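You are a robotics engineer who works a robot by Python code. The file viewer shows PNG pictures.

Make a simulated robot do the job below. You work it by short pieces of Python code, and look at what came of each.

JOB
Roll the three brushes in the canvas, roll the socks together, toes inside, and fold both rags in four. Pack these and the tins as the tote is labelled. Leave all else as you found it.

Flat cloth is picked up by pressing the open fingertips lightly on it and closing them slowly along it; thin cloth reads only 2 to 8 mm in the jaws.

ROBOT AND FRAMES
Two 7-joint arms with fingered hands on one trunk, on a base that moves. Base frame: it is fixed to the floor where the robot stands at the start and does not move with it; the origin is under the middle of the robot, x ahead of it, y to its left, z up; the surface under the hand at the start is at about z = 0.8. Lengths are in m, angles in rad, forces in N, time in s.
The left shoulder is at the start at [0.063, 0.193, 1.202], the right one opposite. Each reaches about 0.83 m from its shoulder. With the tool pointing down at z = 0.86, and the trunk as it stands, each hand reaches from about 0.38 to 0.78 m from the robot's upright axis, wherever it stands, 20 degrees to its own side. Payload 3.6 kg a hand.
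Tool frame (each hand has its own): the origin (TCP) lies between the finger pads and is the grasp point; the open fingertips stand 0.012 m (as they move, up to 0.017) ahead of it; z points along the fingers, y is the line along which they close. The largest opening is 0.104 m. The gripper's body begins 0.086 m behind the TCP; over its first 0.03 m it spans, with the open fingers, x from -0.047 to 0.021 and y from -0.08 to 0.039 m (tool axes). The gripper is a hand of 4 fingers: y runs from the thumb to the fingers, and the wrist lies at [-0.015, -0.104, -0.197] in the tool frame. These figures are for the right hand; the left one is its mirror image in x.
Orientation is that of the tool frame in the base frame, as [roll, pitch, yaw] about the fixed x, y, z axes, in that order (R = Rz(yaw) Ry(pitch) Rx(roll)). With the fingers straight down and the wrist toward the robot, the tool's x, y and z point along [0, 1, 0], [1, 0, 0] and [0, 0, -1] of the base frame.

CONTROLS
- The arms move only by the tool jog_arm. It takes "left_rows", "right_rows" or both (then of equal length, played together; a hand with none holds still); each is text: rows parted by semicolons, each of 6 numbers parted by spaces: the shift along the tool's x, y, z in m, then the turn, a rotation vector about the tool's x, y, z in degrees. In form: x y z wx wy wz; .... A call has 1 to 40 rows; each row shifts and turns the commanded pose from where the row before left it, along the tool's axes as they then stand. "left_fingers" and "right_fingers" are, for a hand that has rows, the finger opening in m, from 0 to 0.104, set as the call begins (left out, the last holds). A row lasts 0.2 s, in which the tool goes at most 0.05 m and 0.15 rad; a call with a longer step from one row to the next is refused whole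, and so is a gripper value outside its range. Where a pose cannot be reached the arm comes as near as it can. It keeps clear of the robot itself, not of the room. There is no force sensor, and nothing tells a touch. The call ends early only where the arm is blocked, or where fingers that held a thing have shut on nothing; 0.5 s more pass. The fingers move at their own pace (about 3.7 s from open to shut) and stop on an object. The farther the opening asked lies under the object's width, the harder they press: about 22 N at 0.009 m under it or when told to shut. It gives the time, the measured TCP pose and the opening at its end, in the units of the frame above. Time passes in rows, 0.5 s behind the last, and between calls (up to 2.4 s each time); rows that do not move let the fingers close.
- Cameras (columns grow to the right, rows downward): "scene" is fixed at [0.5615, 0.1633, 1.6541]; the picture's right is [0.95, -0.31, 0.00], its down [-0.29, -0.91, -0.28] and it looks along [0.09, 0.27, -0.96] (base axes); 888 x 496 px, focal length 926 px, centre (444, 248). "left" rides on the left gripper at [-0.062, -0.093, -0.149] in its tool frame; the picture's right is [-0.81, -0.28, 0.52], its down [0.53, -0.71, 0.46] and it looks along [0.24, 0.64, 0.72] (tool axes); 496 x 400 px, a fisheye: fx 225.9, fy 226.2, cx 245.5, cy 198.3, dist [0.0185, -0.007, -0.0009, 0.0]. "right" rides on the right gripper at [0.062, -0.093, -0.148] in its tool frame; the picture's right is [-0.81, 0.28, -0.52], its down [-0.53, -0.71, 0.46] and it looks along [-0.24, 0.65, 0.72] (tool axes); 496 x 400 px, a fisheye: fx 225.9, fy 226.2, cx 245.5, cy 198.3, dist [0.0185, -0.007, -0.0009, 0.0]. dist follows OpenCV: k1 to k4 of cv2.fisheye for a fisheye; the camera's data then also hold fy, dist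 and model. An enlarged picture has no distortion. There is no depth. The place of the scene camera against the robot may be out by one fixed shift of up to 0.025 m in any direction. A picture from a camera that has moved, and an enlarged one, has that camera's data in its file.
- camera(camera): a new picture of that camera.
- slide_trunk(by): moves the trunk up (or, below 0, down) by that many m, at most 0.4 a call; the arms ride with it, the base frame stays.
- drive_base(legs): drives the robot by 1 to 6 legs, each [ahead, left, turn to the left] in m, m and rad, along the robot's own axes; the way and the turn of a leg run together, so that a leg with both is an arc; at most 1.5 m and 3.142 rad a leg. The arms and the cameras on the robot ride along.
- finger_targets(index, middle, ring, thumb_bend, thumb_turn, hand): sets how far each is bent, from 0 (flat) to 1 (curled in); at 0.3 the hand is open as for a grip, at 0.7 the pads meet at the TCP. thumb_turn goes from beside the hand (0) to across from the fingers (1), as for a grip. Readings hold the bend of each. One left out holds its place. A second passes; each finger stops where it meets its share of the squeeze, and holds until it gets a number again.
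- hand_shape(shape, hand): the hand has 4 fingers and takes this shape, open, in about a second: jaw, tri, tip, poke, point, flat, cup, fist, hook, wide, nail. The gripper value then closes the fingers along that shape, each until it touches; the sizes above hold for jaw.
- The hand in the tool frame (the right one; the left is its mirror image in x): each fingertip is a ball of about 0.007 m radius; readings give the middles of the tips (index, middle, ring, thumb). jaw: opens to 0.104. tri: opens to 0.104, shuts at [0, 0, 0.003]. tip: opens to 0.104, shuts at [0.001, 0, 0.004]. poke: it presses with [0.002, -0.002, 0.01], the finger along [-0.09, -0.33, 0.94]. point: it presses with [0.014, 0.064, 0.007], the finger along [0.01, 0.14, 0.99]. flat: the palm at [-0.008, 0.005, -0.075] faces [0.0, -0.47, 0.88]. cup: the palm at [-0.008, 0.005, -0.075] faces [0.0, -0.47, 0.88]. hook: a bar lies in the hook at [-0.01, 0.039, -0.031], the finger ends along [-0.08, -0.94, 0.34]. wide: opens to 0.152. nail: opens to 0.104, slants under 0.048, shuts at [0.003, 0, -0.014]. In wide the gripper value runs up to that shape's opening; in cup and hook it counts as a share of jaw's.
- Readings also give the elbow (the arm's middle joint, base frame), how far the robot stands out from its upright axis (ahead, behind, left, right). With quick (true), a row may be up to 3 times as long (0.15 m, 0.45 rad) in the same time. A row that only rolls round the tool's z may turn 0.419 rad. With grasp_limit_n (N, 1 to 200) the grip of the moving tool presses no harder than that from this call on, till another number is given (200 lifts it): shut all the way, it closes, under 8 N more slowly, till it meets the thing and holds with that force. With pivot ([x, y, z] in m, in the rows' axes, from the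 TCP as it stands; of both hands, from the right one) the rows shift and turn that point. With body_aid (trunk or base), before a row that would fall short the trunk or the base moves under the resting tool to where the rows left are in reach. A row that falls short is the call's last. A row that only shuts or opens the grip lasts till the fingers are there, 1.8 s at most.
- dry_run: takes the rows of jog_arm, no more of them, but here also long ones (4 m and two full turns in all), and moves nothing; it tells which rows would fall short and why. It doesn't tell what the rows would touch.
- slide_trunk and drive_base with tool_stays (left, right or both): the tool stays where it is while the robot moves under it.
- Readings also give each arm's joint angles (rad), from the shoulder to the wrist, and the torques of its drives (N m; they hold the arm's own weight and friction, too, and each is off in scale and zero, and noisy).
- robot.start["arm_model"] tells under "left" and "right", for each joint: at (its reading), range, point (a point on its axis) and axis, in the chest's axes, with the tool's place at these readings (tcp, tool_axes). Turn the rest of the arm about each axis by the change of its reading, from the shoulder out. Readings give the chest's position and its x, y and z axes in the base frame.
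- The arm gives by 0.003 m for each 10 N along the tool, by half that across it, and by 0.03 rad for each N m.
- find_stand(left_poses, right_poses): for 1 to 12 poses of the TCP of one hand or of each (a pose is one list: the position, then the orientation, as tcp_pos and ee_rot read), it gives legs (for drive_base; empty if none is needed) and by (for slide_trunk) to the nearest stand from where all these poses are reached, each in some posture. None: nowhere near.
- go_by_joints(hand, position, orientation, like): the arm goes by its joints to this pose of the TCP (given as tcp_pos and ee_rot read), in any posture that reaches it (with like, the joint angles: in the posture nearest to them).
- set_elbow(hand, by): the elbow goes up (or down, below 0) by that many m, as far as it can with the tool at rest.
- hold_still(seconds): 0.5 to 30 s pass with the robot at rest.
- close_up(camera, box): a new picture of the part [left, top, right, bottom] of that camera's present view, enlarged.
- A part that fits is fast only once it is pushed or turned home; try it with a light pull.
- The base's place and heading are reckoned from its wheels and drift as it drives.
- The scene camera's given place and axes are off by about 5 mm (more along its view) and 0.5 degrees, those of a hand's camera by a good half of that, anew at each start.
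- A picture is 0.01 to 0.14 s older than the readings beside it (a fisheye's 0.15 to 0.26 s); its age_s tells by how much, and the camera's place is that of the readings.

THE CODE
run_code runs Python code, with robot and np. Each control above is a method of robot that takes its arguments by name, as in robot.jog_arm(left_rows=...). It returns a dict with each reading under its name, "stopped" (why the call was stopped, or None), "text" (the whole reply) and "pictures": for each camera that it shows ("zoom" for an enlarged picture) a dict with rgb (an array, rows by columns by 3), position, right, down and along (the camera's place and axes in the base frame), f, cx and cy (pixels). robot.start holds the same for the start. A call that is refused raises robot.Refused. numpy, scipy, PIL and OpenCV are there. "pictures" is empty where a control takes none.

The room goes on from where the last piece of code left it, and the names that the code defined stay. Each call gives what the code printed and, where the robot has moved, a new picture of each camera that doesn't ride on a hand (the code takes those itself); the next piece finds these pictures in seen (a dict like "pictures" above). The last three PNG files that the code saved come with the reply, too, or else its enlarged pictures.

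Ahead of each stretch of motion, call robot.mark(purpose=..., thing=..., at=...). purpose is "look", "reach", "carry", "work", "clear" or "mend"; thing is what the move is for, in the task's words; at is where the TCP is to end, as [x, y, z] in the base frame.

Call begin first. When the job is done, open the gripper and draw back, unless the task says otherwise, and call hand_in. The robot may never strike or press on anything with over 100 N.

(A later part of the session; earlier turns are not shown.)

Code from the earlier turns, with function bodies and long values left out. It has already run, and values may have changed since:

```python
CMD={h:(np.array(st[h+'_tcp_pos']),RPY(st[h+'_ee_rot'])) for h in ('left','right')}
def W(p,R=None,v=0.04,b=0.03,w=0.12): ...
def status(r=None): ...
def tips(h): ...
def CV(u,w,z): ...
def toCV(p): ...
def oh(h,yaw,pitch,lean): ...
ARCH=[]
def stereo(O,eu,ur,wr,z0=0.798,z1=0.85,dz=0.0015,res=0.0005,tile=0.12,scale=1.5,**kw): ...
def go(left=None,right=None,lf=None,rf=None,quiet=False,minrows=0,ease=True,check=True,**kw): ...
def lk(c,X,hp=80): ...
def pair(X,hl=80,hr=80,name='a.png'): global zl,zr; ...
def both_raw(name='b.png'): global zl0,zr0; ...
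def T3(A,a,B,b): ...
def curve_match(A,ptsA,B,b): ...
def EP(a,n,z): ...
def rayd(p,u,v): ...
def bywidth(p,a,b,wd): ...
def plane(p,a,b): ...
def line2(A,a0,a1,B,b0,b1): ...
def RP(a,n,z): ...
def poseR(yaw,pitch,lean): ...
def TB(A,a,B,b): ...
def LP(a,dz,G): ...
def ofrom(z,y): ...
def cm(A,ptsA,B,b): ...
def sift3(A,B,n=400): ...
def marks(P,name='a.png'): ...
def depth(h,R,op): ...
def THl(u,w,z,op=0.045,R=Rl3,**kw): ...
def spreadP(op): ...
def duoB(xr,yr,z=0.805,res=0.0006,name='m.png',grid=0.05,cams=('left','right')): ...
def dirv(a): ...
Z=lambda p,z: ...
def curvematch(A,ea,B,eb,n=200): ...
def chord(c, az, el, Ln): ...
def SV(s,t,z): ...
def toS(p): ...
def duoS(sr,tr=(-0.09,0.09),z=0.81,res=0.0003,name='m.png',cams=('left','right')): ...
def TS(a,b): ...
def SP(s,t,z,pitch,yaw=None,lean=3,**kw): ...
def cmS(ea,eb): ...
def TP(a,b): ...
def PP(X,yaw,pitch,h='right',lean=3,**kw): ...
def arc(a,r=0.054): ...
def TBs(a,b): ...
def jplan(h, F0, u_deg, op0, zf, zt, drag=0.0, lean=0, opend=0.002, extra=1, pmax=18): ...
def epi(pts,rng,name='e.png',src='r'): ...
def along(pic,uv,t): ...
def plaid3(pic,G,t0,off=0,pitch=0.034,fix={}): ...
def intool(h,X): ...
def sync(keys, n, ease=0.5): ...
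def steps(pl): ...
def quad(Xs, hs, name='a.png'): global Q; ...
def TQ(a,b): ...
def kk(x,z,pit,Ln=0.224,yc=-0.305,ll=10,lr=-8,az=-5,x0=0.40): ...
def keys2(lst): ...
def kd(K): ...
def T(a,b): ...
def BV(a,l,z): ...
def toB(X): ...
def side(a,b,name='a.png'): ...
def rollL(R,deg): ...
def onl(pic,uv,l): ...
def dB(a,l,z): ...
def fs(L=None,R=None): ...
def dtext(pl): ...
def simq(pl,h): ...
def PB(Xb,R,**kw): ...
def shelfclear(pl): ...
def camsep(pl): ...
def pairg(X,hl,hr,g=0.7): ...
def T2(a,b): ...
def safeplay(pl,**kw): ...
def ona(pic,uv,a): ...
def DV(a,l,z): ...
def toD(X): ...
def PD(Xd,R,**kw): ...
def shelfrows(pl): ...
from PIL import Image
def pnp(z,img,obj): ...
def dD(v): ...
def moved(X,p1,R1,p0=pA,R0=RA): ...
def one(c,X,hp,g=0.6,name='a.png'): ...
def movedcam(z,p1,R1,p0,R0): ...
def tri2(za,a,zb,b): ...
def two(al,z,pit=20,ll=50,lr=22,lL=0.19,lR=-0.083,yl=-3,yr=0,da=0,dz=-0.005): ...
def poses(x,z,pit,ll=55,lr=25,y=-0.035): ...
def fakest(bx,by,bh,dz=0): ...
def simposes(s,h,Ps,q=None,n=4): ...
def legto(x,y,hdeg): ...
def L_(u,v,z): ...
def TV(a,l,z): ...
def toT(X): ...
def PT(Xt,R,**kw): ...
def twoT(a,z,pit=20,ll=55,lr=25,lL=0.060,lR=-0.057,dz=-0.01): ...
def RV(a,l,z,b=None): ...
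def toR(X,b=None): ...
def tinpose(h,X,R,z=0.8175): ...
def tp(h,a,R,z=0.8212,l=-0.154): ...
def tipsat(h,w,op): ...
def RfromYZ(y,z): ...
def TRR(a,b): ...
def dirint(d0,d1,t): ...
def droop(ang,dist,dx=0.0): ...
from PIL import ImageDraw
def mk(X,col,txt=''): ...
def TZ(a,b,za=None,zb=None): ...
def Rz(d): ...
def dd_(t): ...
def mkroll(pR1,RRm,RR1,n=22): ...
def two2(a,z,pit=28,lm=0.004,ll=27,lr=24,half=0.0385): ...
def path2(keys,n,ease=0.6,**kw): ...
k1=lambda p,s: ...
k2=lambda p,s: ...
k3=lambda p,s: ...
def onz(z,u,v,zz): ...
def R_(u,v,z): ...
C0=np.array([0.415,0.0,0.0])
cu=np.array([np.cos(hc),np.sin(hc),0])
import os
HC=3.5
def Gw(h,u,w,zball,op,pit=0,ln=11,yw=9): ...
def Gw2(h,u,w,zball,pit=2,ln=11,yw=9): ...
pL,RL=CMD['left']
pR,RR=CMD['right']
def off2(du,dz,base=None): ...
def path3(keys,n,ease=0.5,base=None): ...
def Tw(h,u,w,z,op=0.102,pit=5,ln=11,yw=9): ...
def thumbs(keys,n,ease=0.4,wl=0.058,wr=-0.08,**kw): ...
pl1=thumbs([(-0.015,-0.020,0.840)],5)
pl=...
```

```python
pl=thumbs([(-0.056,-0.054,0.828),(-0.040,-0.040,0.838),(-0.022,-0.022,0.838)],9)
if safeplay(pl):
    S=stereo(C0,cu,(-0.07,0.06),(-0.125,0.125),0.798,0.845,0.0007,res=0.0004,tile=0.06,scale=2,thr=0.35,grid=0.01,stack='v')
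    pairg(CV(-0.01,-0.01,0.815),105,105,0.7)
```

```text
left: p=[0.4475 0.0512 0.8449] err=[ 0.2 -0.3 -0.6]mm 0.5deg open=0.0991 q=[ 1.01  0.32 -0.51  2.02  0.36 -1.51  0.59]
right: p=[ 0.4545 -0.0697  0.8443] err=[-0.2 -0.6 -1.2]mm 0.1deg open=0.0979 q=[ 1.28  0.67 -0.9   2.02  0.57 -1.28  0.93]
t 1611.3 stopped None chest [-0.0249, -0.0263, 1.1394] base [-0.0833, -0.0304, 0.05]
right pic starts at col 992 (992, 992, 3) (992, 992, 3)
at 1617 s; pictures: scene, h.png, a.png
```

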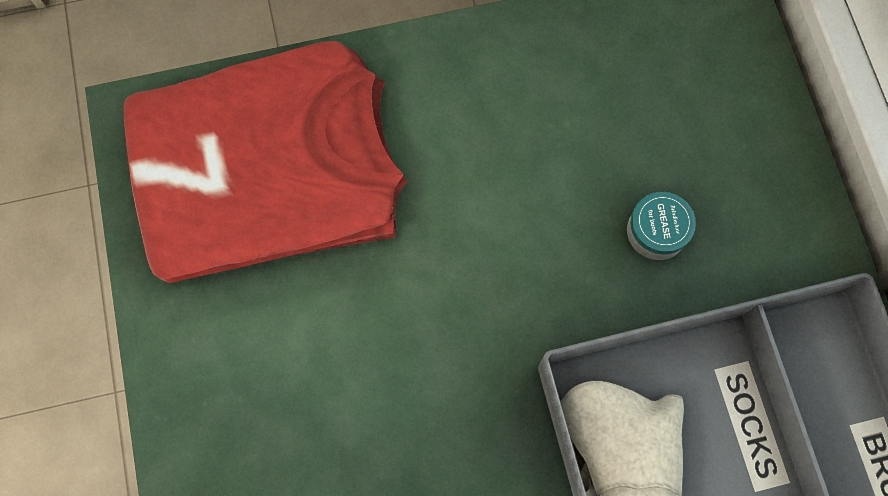

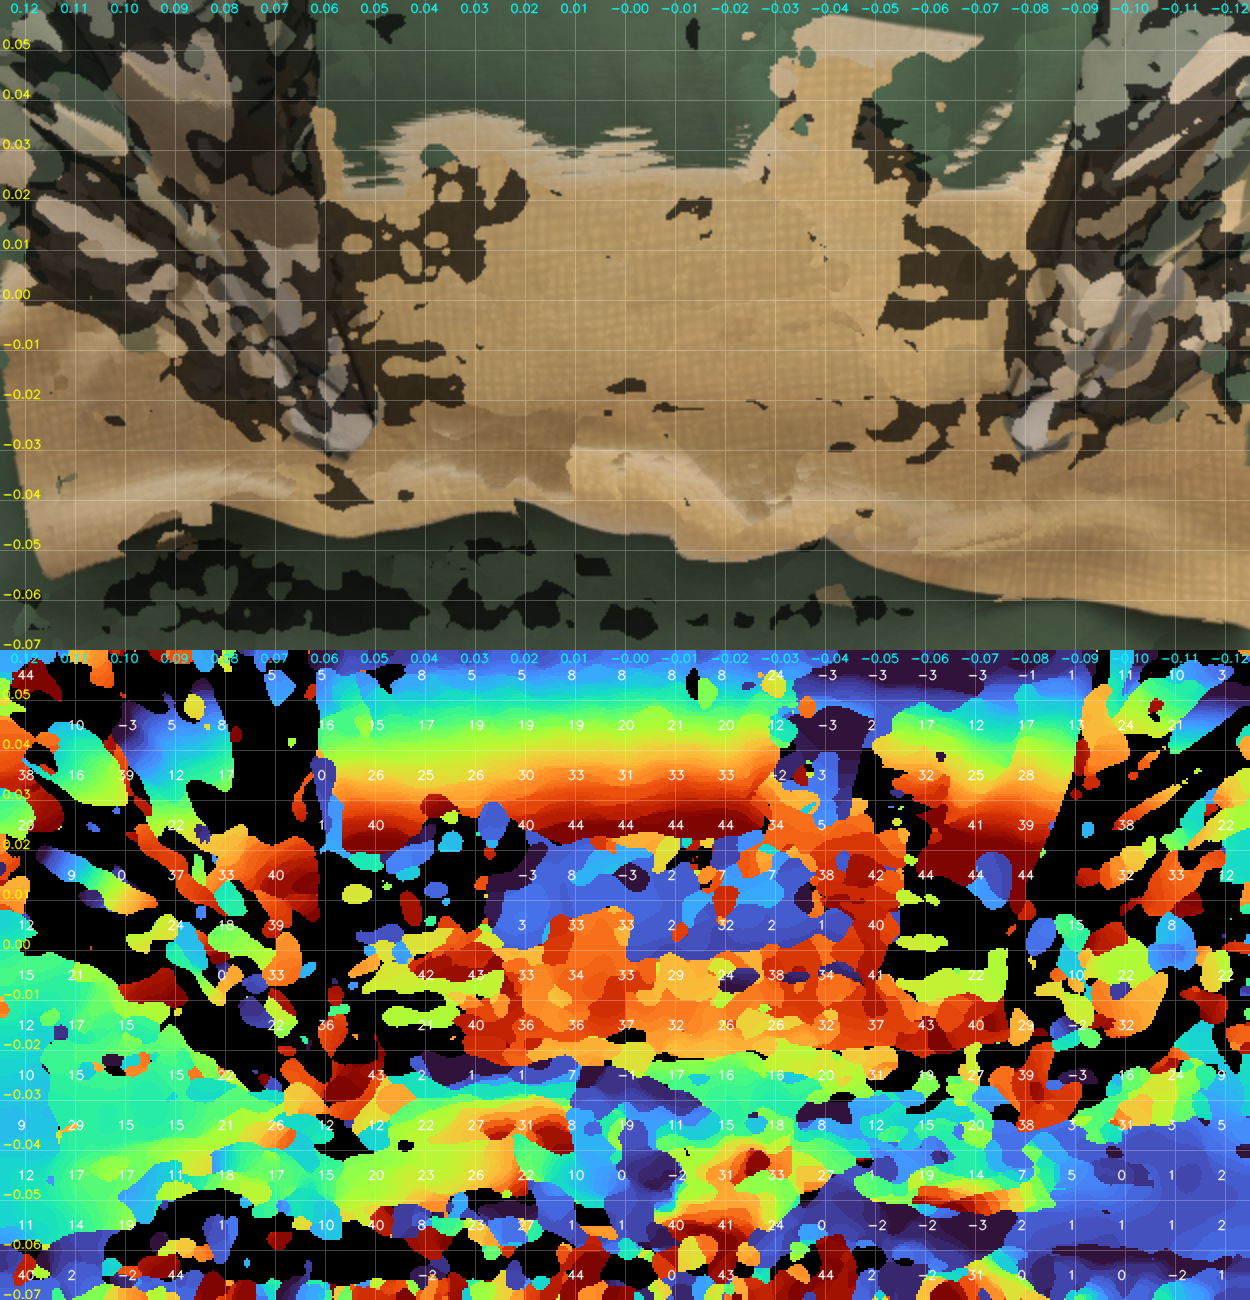

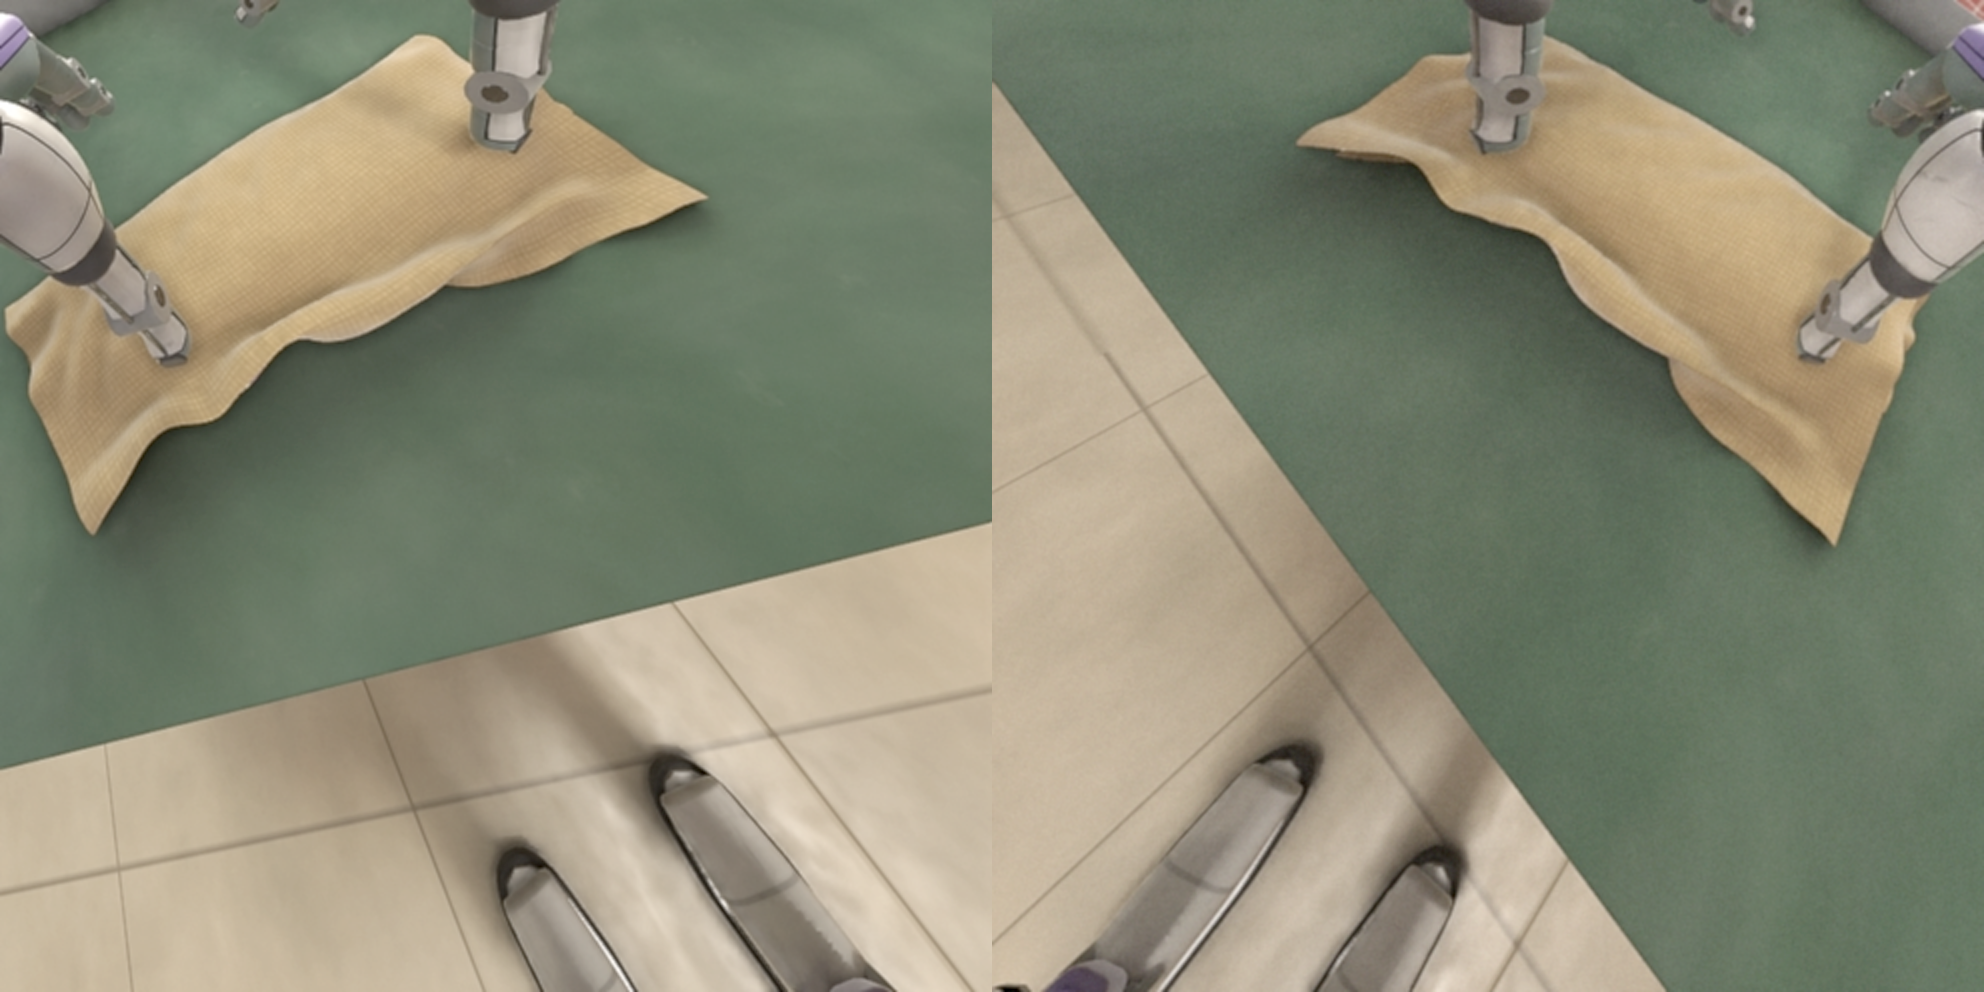

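```python
S=stereo(C0,cu,(-0.07,0.06),(-0.125,0.125),0.798,0.84,0.0007,res=0.0004,tile=0.06,scale=2,thr=0.35,grid=0.01,stack='v')
```

```text
at 1621 s; pictures: h.png
```

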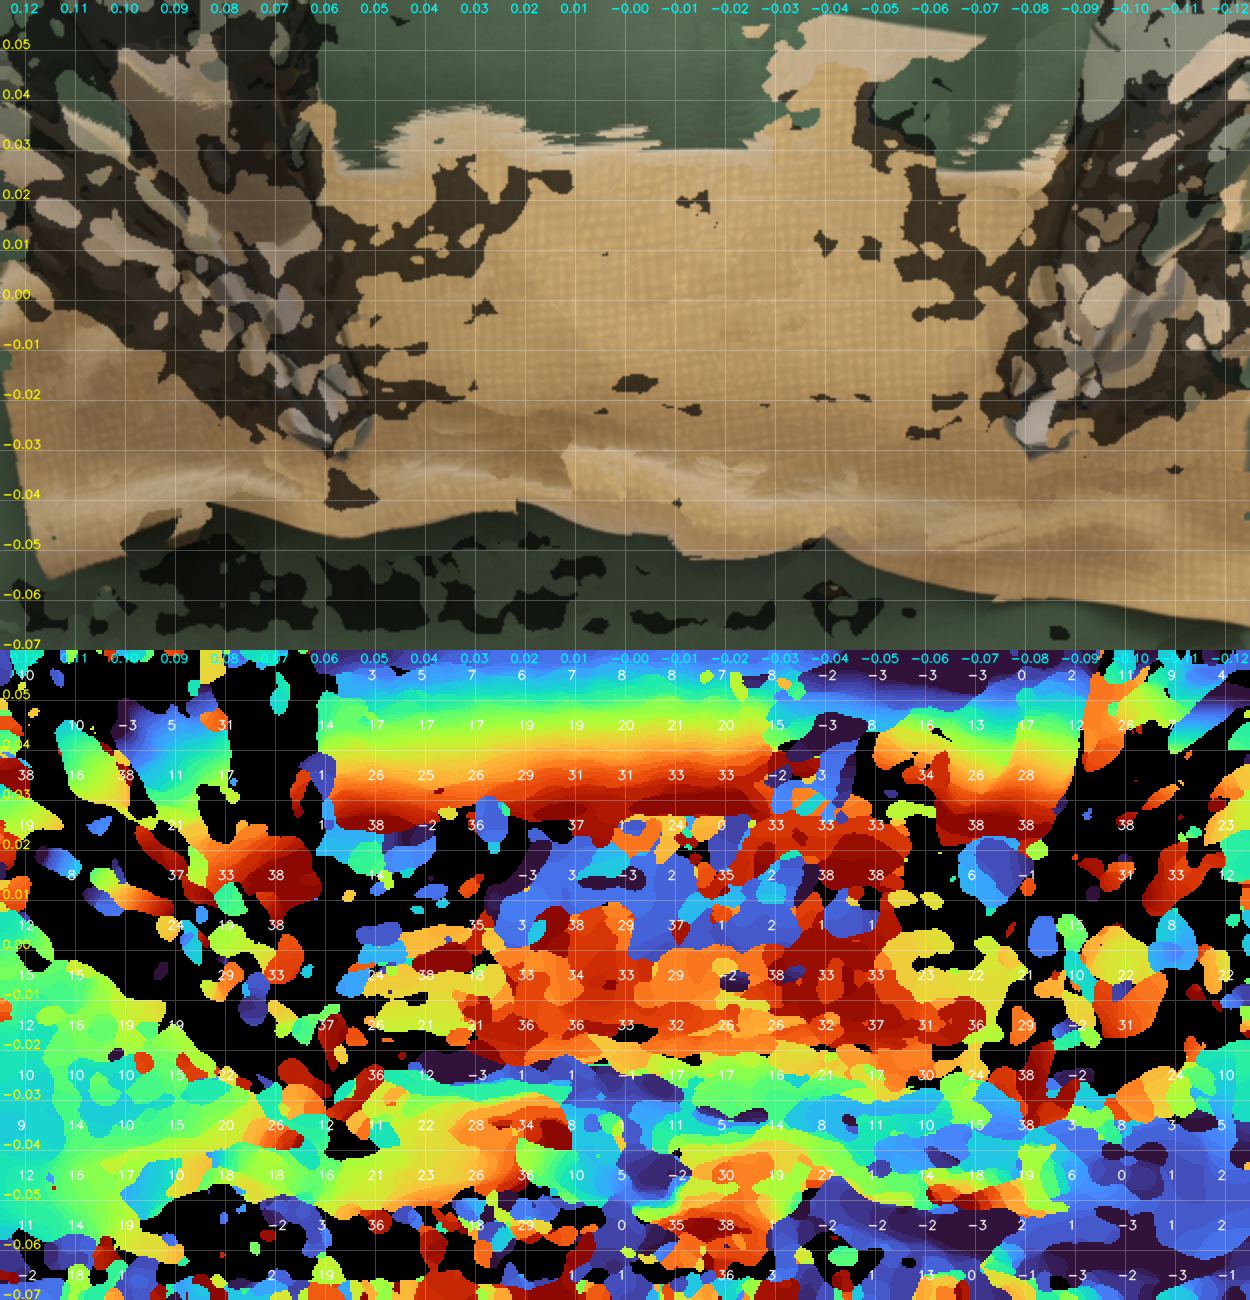

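```python
pl1=thumbs([(-0.022,-0.022,0.836)],6,op=0.070,pit=2,wl=0.058,wr=-0.08)
pl2=None
robot.mark(purpose='reach',thing='canvas roll with the brushes',at=Tw('left',-0.02,0.058,0.8125,op=0.07,pit=2)['p'].tolist())
print(camsep(pl1))
if safeplay(pl1,lf=0.070,rf=0.070,grasp_limit_n=3):
    print([toCV(t).round(4).tolist() for t in tips('left')])
    pl=thumbs([(-0.022,-0.022,0.824),(-0.0195,-0.0195,0.8128)],10,op=0.070,pit=2,ease=0.7)
    if safeplay(pl):
        for h in ('left','right'): print([toCV(t).round(4).tolist() for t in tips(h)])
        pairg(CV(-0.01,-0.01,0.815),110,110,0.7)
```

```text
0.09012619846489159
left: p=[0.4322 0.0524 0.8392] err=[ 0.5 -0.6 -0.7]mm 0.3deg open=0.0695 q=[ 0.99  0.33 -0.51  2.05  0.38 -1.56  0.61]
right: p=[ 0.4399 -0.0731  0.8387] err=[ 0.5 -0.6 -1.2]mm 0.1deg open=0.0699 q=[ 1.27  0.68 -0.89  2.05  0.61 -1.32  0.94]
t 1623.2 stopped None chest [-0.0249, -0.0263, 1.1394] base [-0.0833, -0.0304, 0.05]
[[0.0603, 0.0385, 0.8372], [0.0631, 0.0546, 0.8351], [0.067, 0.072, 0.8354], [-0.02, 0.0565, 0.8348]]
left: p=[0.434  0.0534 0.8166] err=[-0.2  0.3 -0.1]mm 0.3deg open=0.0706 q=[ 0.96  0.33 -0.52  2.01  0.36 -1.48  0.59]
right: p=[ 0.4416 -0.0726  0.8164] err=[-0.3 -0.3 -0.3]mm 0.1deg open=0.0701 q=[ 1.23  0.67 -0.91  2.01  0.57 -1.26  0.93]
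t 1625.7 stopped None chest [-0.0251, -0.0263, 1.1394] base [-0.0833, -0.0304, 0.05]
[[0.0631, 0.0395, 0.8149], [0.065, 0.0555, 0.8125], [0.0689, 0.0729, 0.8128], [-0.0203, 0.0586, 0.8118]]
[[0.0623, -0.0612, 0.8147], [0.0662, -0.0776, 0.8122], [0.0688, -0.0936, 0.8112], [-0.0202, -0.0802, 0.8118]]
right pic starts at col 992 (992, 992, 3) (992, 992, 3)
at 1626 s; pictures: scene, a.png
```

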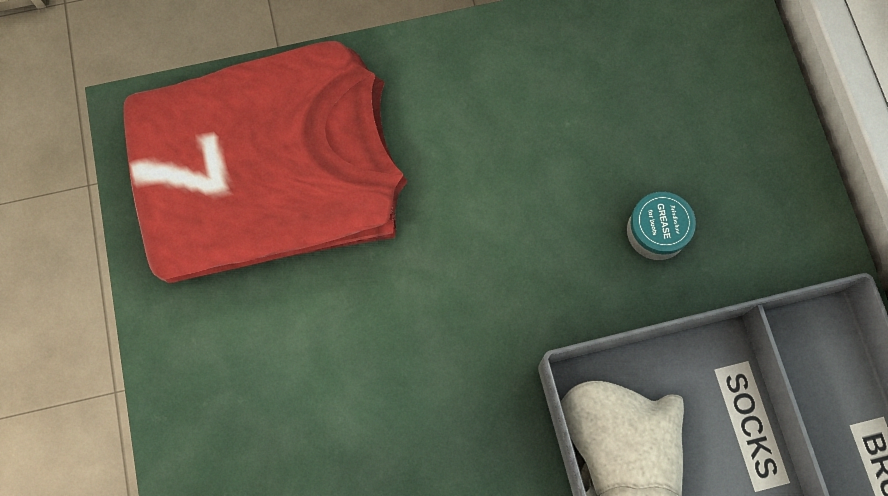

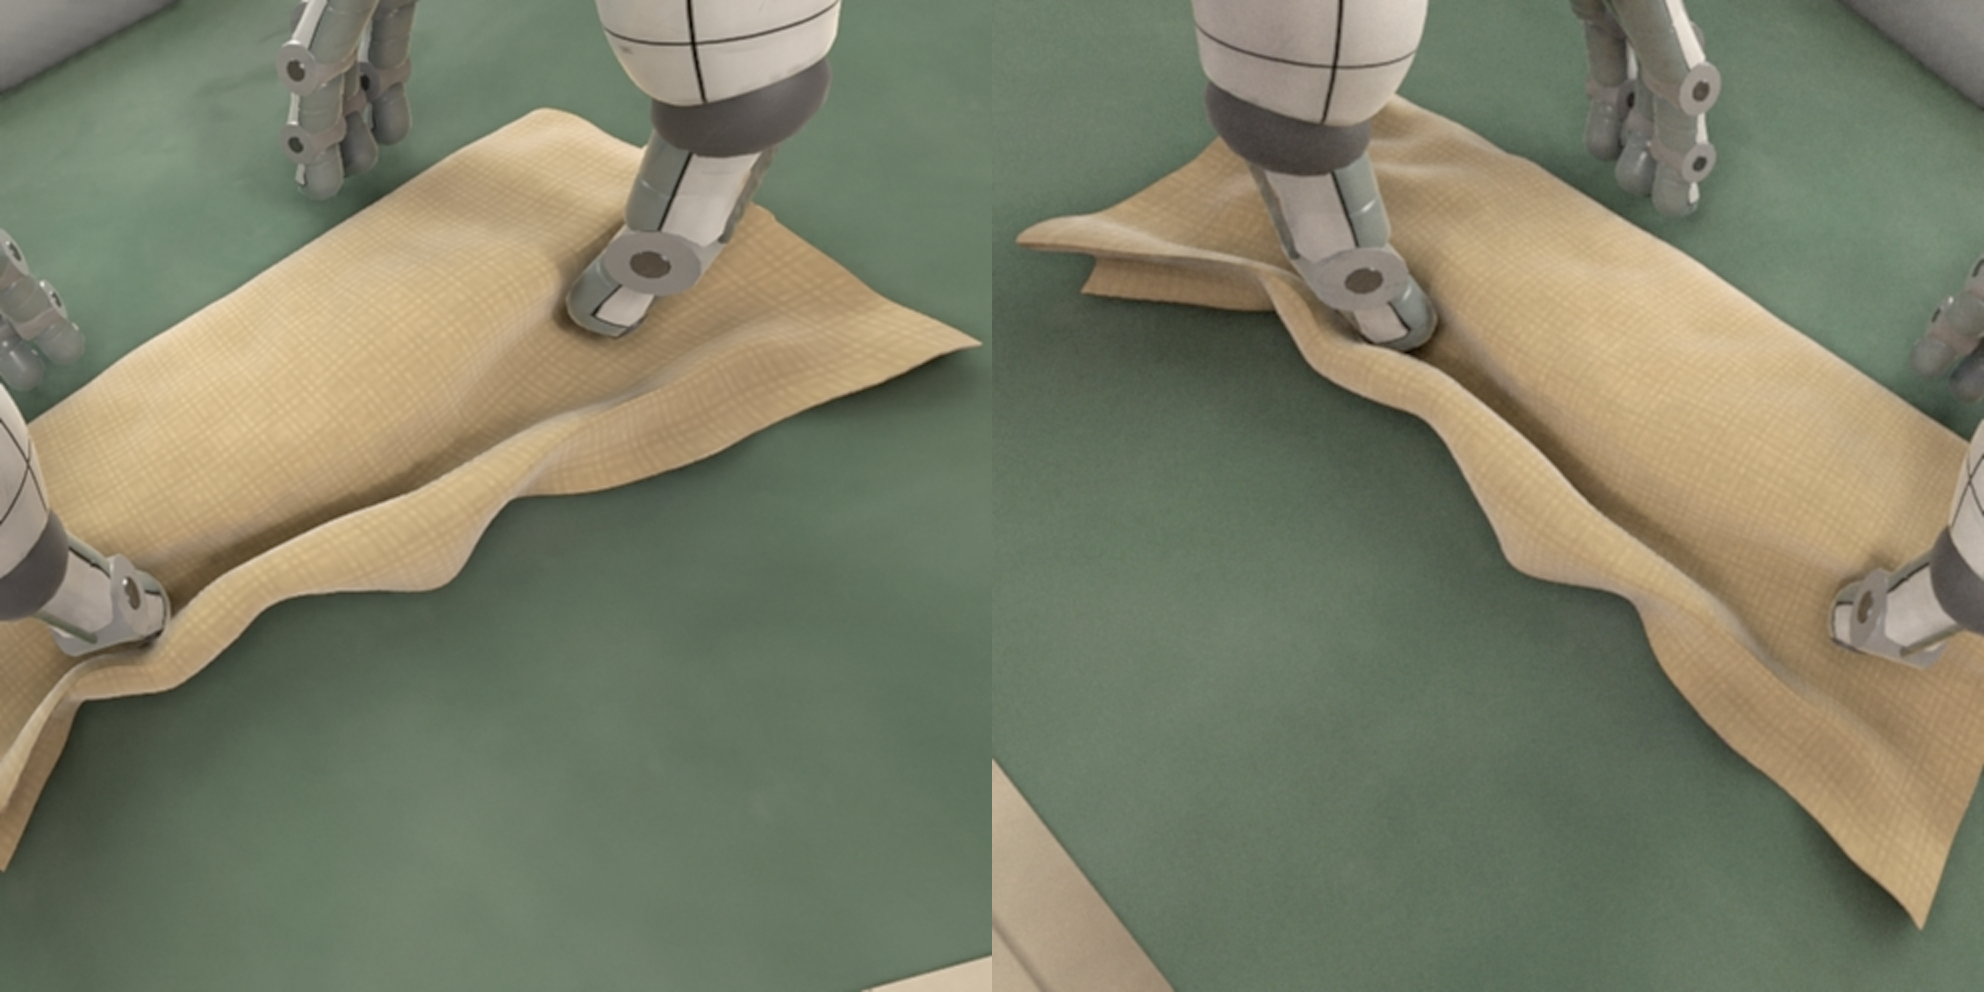

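```python
pL,RL=CMD['left']; pR,RR=CMD['right']
pl=path3([(-0.008,-0.0005)],12,ease=0.1)
robot.mark(purpose='work',thing='canvas roll with the brushes',at=pl['left'][-1][0].tolist())
if safeplay(pl,lf=0.034,rf=0.034,grasp_limit_n=3):
    for h in ('left','right'): print([toCV(t).round(4).tolist() for t in tips(h)])
    pairg(CV(0.0,-0.01,0.815),110,110,0.7)
```

```text
left: p=[0.4264 0.0528 0.8166] err=[0.2 0.2 0.4]mm 0.3deg open=0.0475 q=[ 0.95  0.35 -0.53  2.04  0.36 -1.49  0.62]
right: p=[ 0.4337 -0.0736  0.816 ] err=[-0.2 -0.8 -0.2]mm 0.1deg open=0.0493 q=[ 1.22  0.68 -0.91  2.04  0.56 -1.27  0.95]
t 1629.2 stopped None chest [-0.025, -0.0263, 1.1392] base [-0.0833, -0.0304, 0.05]
[[0.0433, 0.0403, 0.8152], [0.0438, 0.0578, 0.8117], [0.0425, 0.0754, 0.8126], [-0.0204, 0.0561, 0.812]]
[[0.0441, -0.0631, 0.8142], [0.0453, -0.0795, 0.8115], [0.0455, -0.0962, 0.8111], [-0.0197, -0.0801, 0.8112]]
right pic starts at col 992 (992, 992, 3) (992, 992, 3)
at 1630 s; pictures: scene, a.png
```

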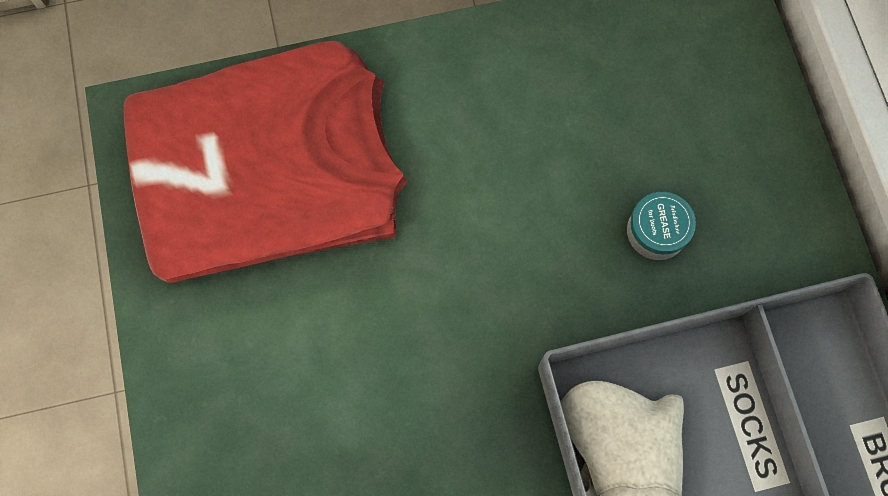

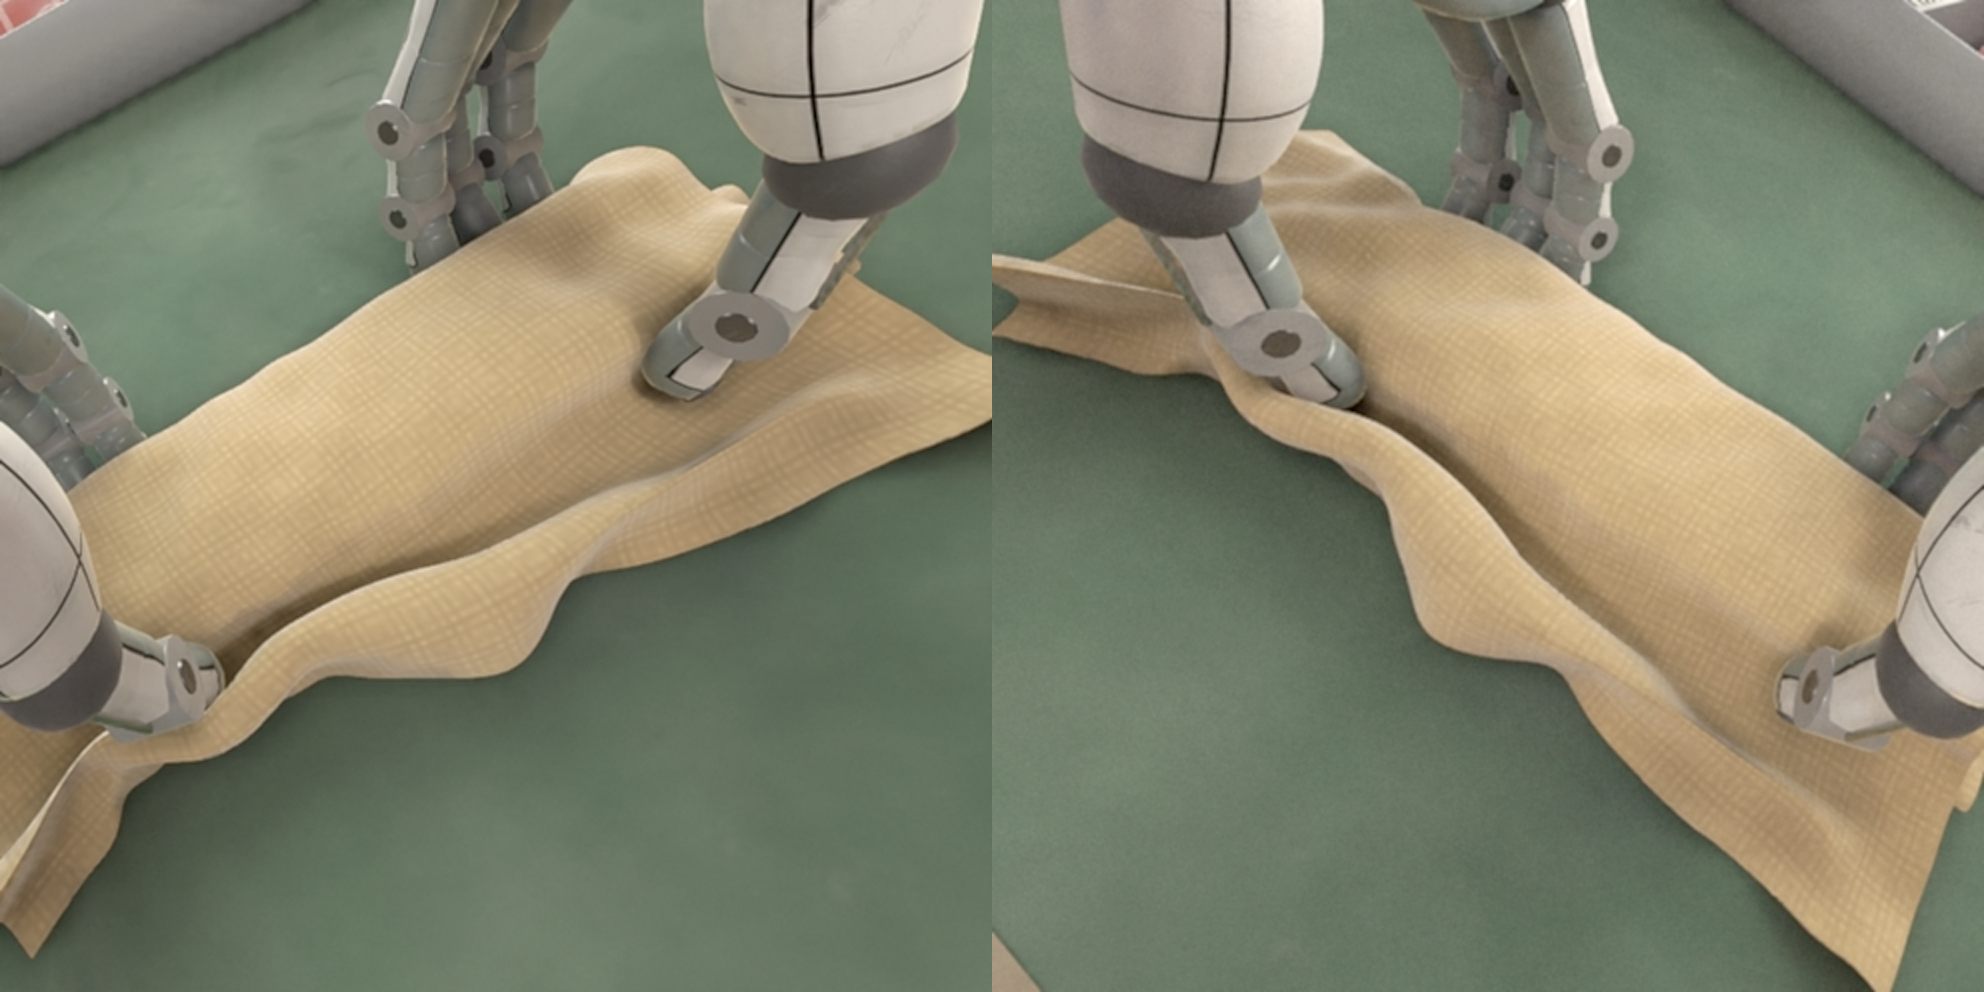

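```python
pL,RL=CMD['left']; pR,RR=CMD['right']
pl0=path3([(0,0)],3); pl=path3([(0,0.03)],10,ease=0.8); pl={h:pl0[h]+pl[h] for h in pl}
robot.mark(purpose='carry',thing='canvas roll with the brushes',at=(pL+[0,0,0.1]).tolist())
if safeplay(pl):
    for h in ('left','right'): print([toCV(t).round(4).tolist() for t in tips(h)])
    pairg(CV(0.0,-0.01,0.835),125,125,0.7)
```

```text
STOPPED stopped in row 11 (right hand): the held thing left the tool; the commanded pose is now the measured one
left: p=[0.4257 0.0532 0.8415] err=[-0.5  0.6 -4.7]mm 0.3deg open=0.037 q=[ 0.99  0.35 -0.51  2.07  0.38 -1.57  0.63]
right: p=[ 0.4336 -0.0736  0.8411] err=[-0.3 -0.8 -5.1]mm 0.2deg open=0.0372 q=[ 1.26  0.68 -0.88  2.08  0.6  -1.34  0.95]
t 1632.6 stopped stopped in row 11 (right hand): the held thing left the tool; the commanded pose is now the measured one chest [-0.0249, -0.0262, 1.1392] base [-0.0833, -0.0304, 0.05]
stopped
at 1633 s; pictures: scene
```

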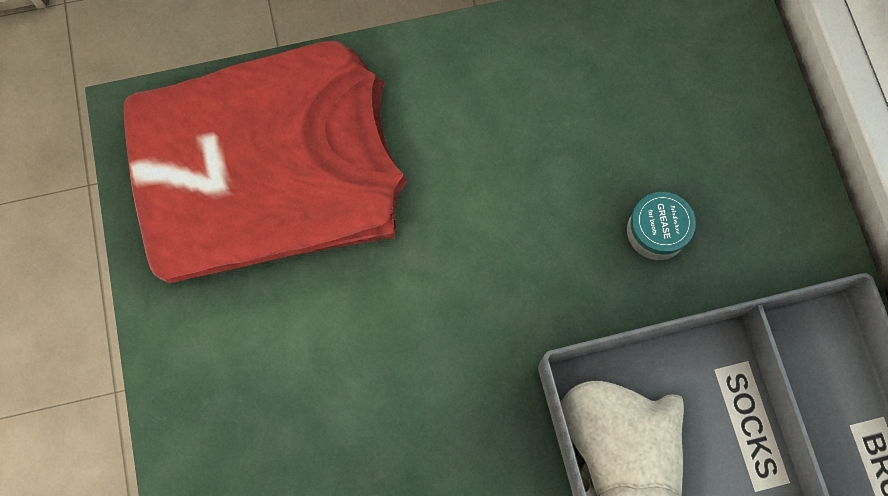

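```python
for h in ('left','right'): print([toCV(t).round(4).tolist() for t in tips(h)])
pairg(CV(0.0,-0.01,0.825),120,120,0.7)
```

```text
[[0.0356, 0.0427, 0.84], [0.0367, 0.0598, 0.838], [0.0376, 0.0759, 0.8369], [-0.012, 0.0559, 0.8393]]
[[0.0382, -0.0645, 0.8387], [0.04, -0.0802, 0.8356], [0.0425, -0.0976, 0.8366], [-0.0102, -0.076, 0.8379]]
right pic starts at col 992 (992, 992, 3) (992, 992, 3)
at 1633 s; pictures: a.png
```

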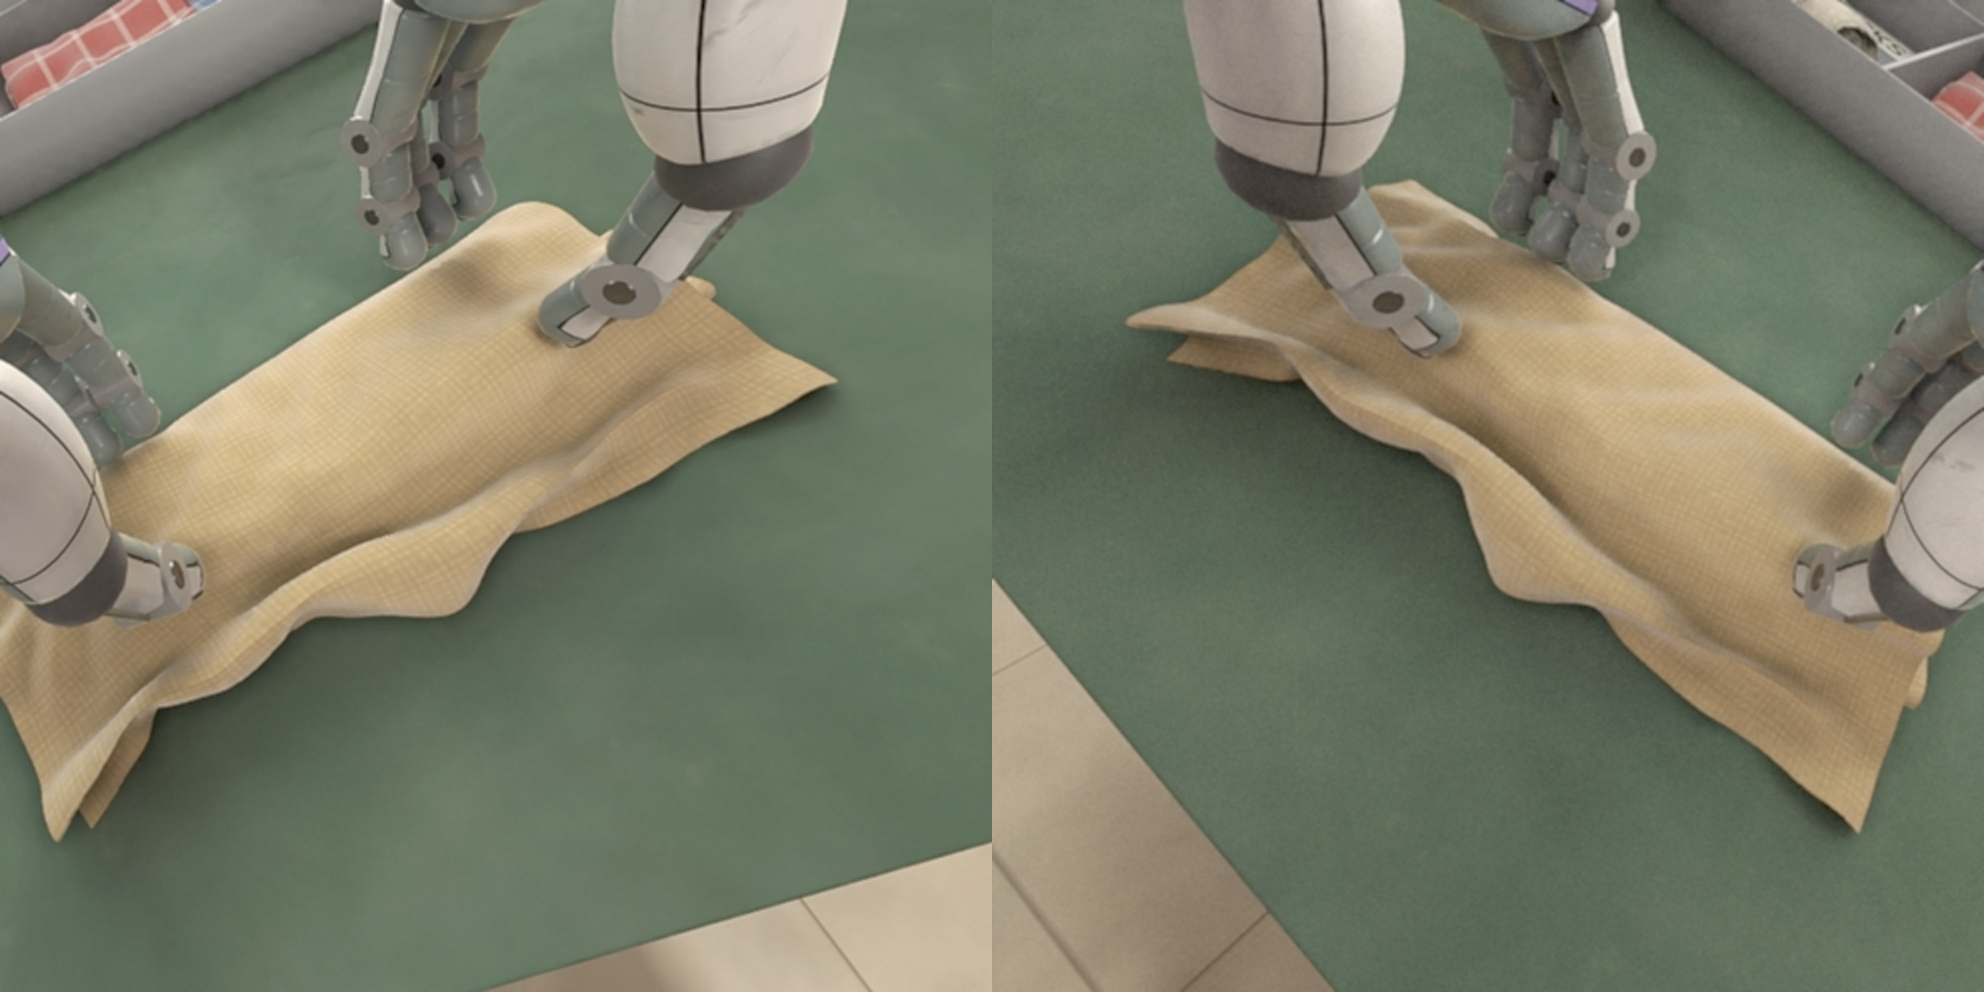

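```python
print(len(ARCH),[(a['c'],a['tag']) for a in ARCH][:60]); print(os.listdir('pics')[:20])
cands=[(k,v) for k,v in globals().items() if isinstance(v,dict) and 'rgb' in v and hasattr(v['rgb'],'shape')]
print([(k,v['rgb'].shape[:2]) for k,v in cands])
```

```text
32 [('left', 0.0), ('right', 0.0), ('left', 0.0), ('left', 0.0), ('left', 134.8), ('left', 134.8), ('left', 134.8), ('left', 134.8), ('left', 134.8), ('left', 134.8), ('left', 134.8), ('left', 134.8), ('right', 134.8), ('right', 134.8), ('right', 134.8), ('right', 134.8), ('right', 134.8), ('right', 134.8), ('right', 134.8), ('right', 134.8), ('left', 134.8), ('left', 134.8), ('left', 134.8), ('left', 134.8), ('left', 134.8), ('left', 134.8), ('left', 134.8), ('right', 134.8), ('right', 134.8), ('right', 134.8), ('right', 134.8), ('right', 134.8)]
['4851_left.json', '1779_zoom.png', '669_zoom.json', '1725_zoom.png', '1297_scene.json', '4567_left.json', '3367_zoom.json', '2566_left.png', '1313_zoom.json', '1335_left.png', '4038_zoom.png', '3566_zoom.png', '3002_zoom.png', '4069_scene.png', '4437_right.json', '1838_right.png', '3522_zoom.json', '1375_left.json', '1369_zoom.json', '106_zoom.png']
[('L0', (400, 496)), ('S0', (496, 888)), ('z', (496, 888)), ('z1', (496, 496)), ('z2', (496, 496)), ('z3', (496, 496)), ('zb', (496, 496)), ('zb2', (496, 496)), ('zs', (496, 888)), ('z0', (496, 496)), ('zl', (496, 496)), ('zr', (496, 496)), ('zl_prev', (496, 496)), ('zr0', (400, 496)), ('zl0', (400, 496)), ('zA', (496, 496)), ('zB', (496, 496)), ('zl2', (496, 496)), ('zlk', (496, 496)), ('zr_', (496, 496)), ('zl_', (496, 496)), ('zlD', (496, 496)), ('zrD', (496, 496)), ('zlA', (496, 496)), ('zrA', (496, 496)), ('zlB', (496, 496)), ('zrB', (496, 496)), ('sA', (400, 496)), ('pic', (496, 496)), ('zl1', (496, 496)), ('zl3',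 (496, 496)), ('zl4', (496, 496)), ('s0', (496, 888)), ('old_l', (400, 496)), ('zAt', (496, 496)), ('zlR', (496, 496)), ('zrR', (496, 496)), ('za', (496, 496)), ('ps', (400, 496)), ('sc', (496, 888))]
at 1633 s; pictures: none, as the robot has not moved
```

```python
import re
fs_=sorted([(int(f.split('_')[0]),f) for f in os.listdir('pics') if f.endswith('_zoom.png')])
print(len(fs_),fs_[0],fs_[-1])
sel=[]
for i,f in fs_:
    if i>2200: break
    a=np.array(Image.open('pics/'+f).convert('RGB').resize((124,124))).astype(int)
    yel=((a[...,0]>130)&(a[...,1]>95)&(a[...,2]<0.42*a[...,0])).mean(); red=((a[...,0]>110)&(a[...,1]<0.42*a[...,0])&(a[...,2]<0.42*a[...,0])).mean()
    can=((a[...,0]>110)&(a[...,1]>0.68*a[...,0])&(a[...,1]<0.86*a[...,0])&(a[...,2]>0.42*a[...,0])&(a[...,2]<0.62*a[...,0])).mean()
    if yel>0.006 and red>0.006 and can>0.1: sel.append((i,f))
print(len(sel)); pick=sel[::max(1,len(sel)//40)][:40]
sheet=Image.new('RGB',(1984,1240))
for k,(i,f) in enumerate(pick):
    im=Image.open('pics/'+f).convert('RGB').resize((248,248)); ImageDraw.Draw(im).text((3,3),str(i),fill=(255,255,255)); sheet.paste(im,(248*(k%8),248*(k//8)))
sheet.save('a.png')
```

```text
2381 (7, '007_zoom.png') (5275, '5275_zoom.png')
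49
at 1633 s; pictures: a.png
```

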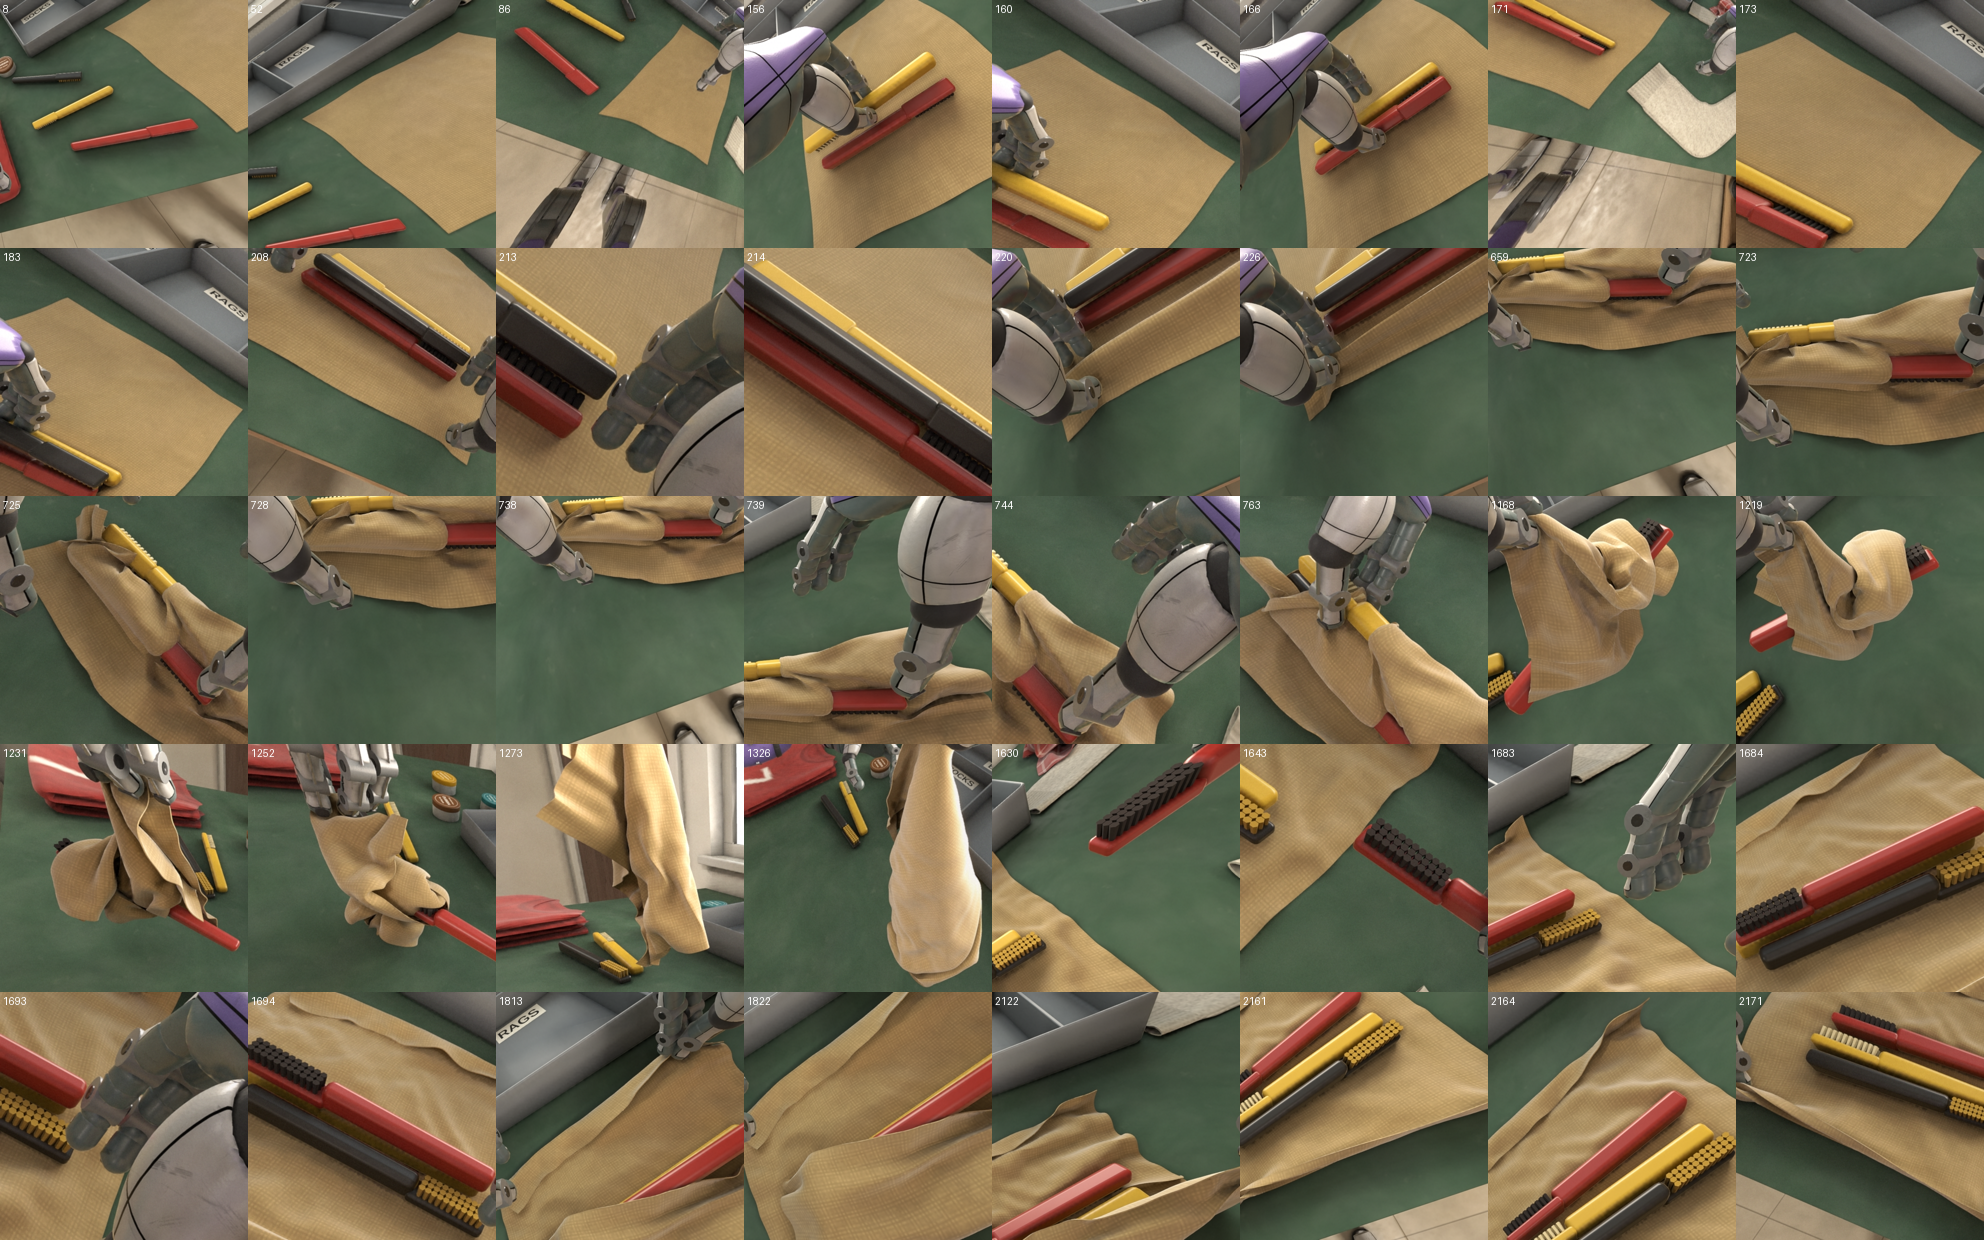

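```python
import time, inspect
status()
```

```text
left: p=[0.4257 0.0532 0.8415] err=[0. 0. 0.]mm 0.0deg open=0.037 q=[ 0.99  0.35 -0.51  2.07  0.38 -1.57  0.63]
right: p=[ 0.4336 -0.0736  0.8411] err=[0. 0. 0.]mm 0.0deg open=0.0372 q=[ 1.26  0.68 -0.88  2.08  0.6  -1.34  0.95]
t 1632.6 stopped stopped in row 11 (right hand): the held thing left the tool; the commanded pose is now the measured one chest [-0.0249, -0.0262, 1.1392] base [-0.0833, -0.0304, 0.05]
at 1633 s; pictures: none, as the robot has not moved
```

```python
s=robot.camera(camera='scene')['pictures']['scene']
Image.fromarray(s['rgb']).resize((1776,992),Image.LANCZOS).save('s.png')
both_raw()
```

```text
at 1633 s; pictures: s.png, b.png
```

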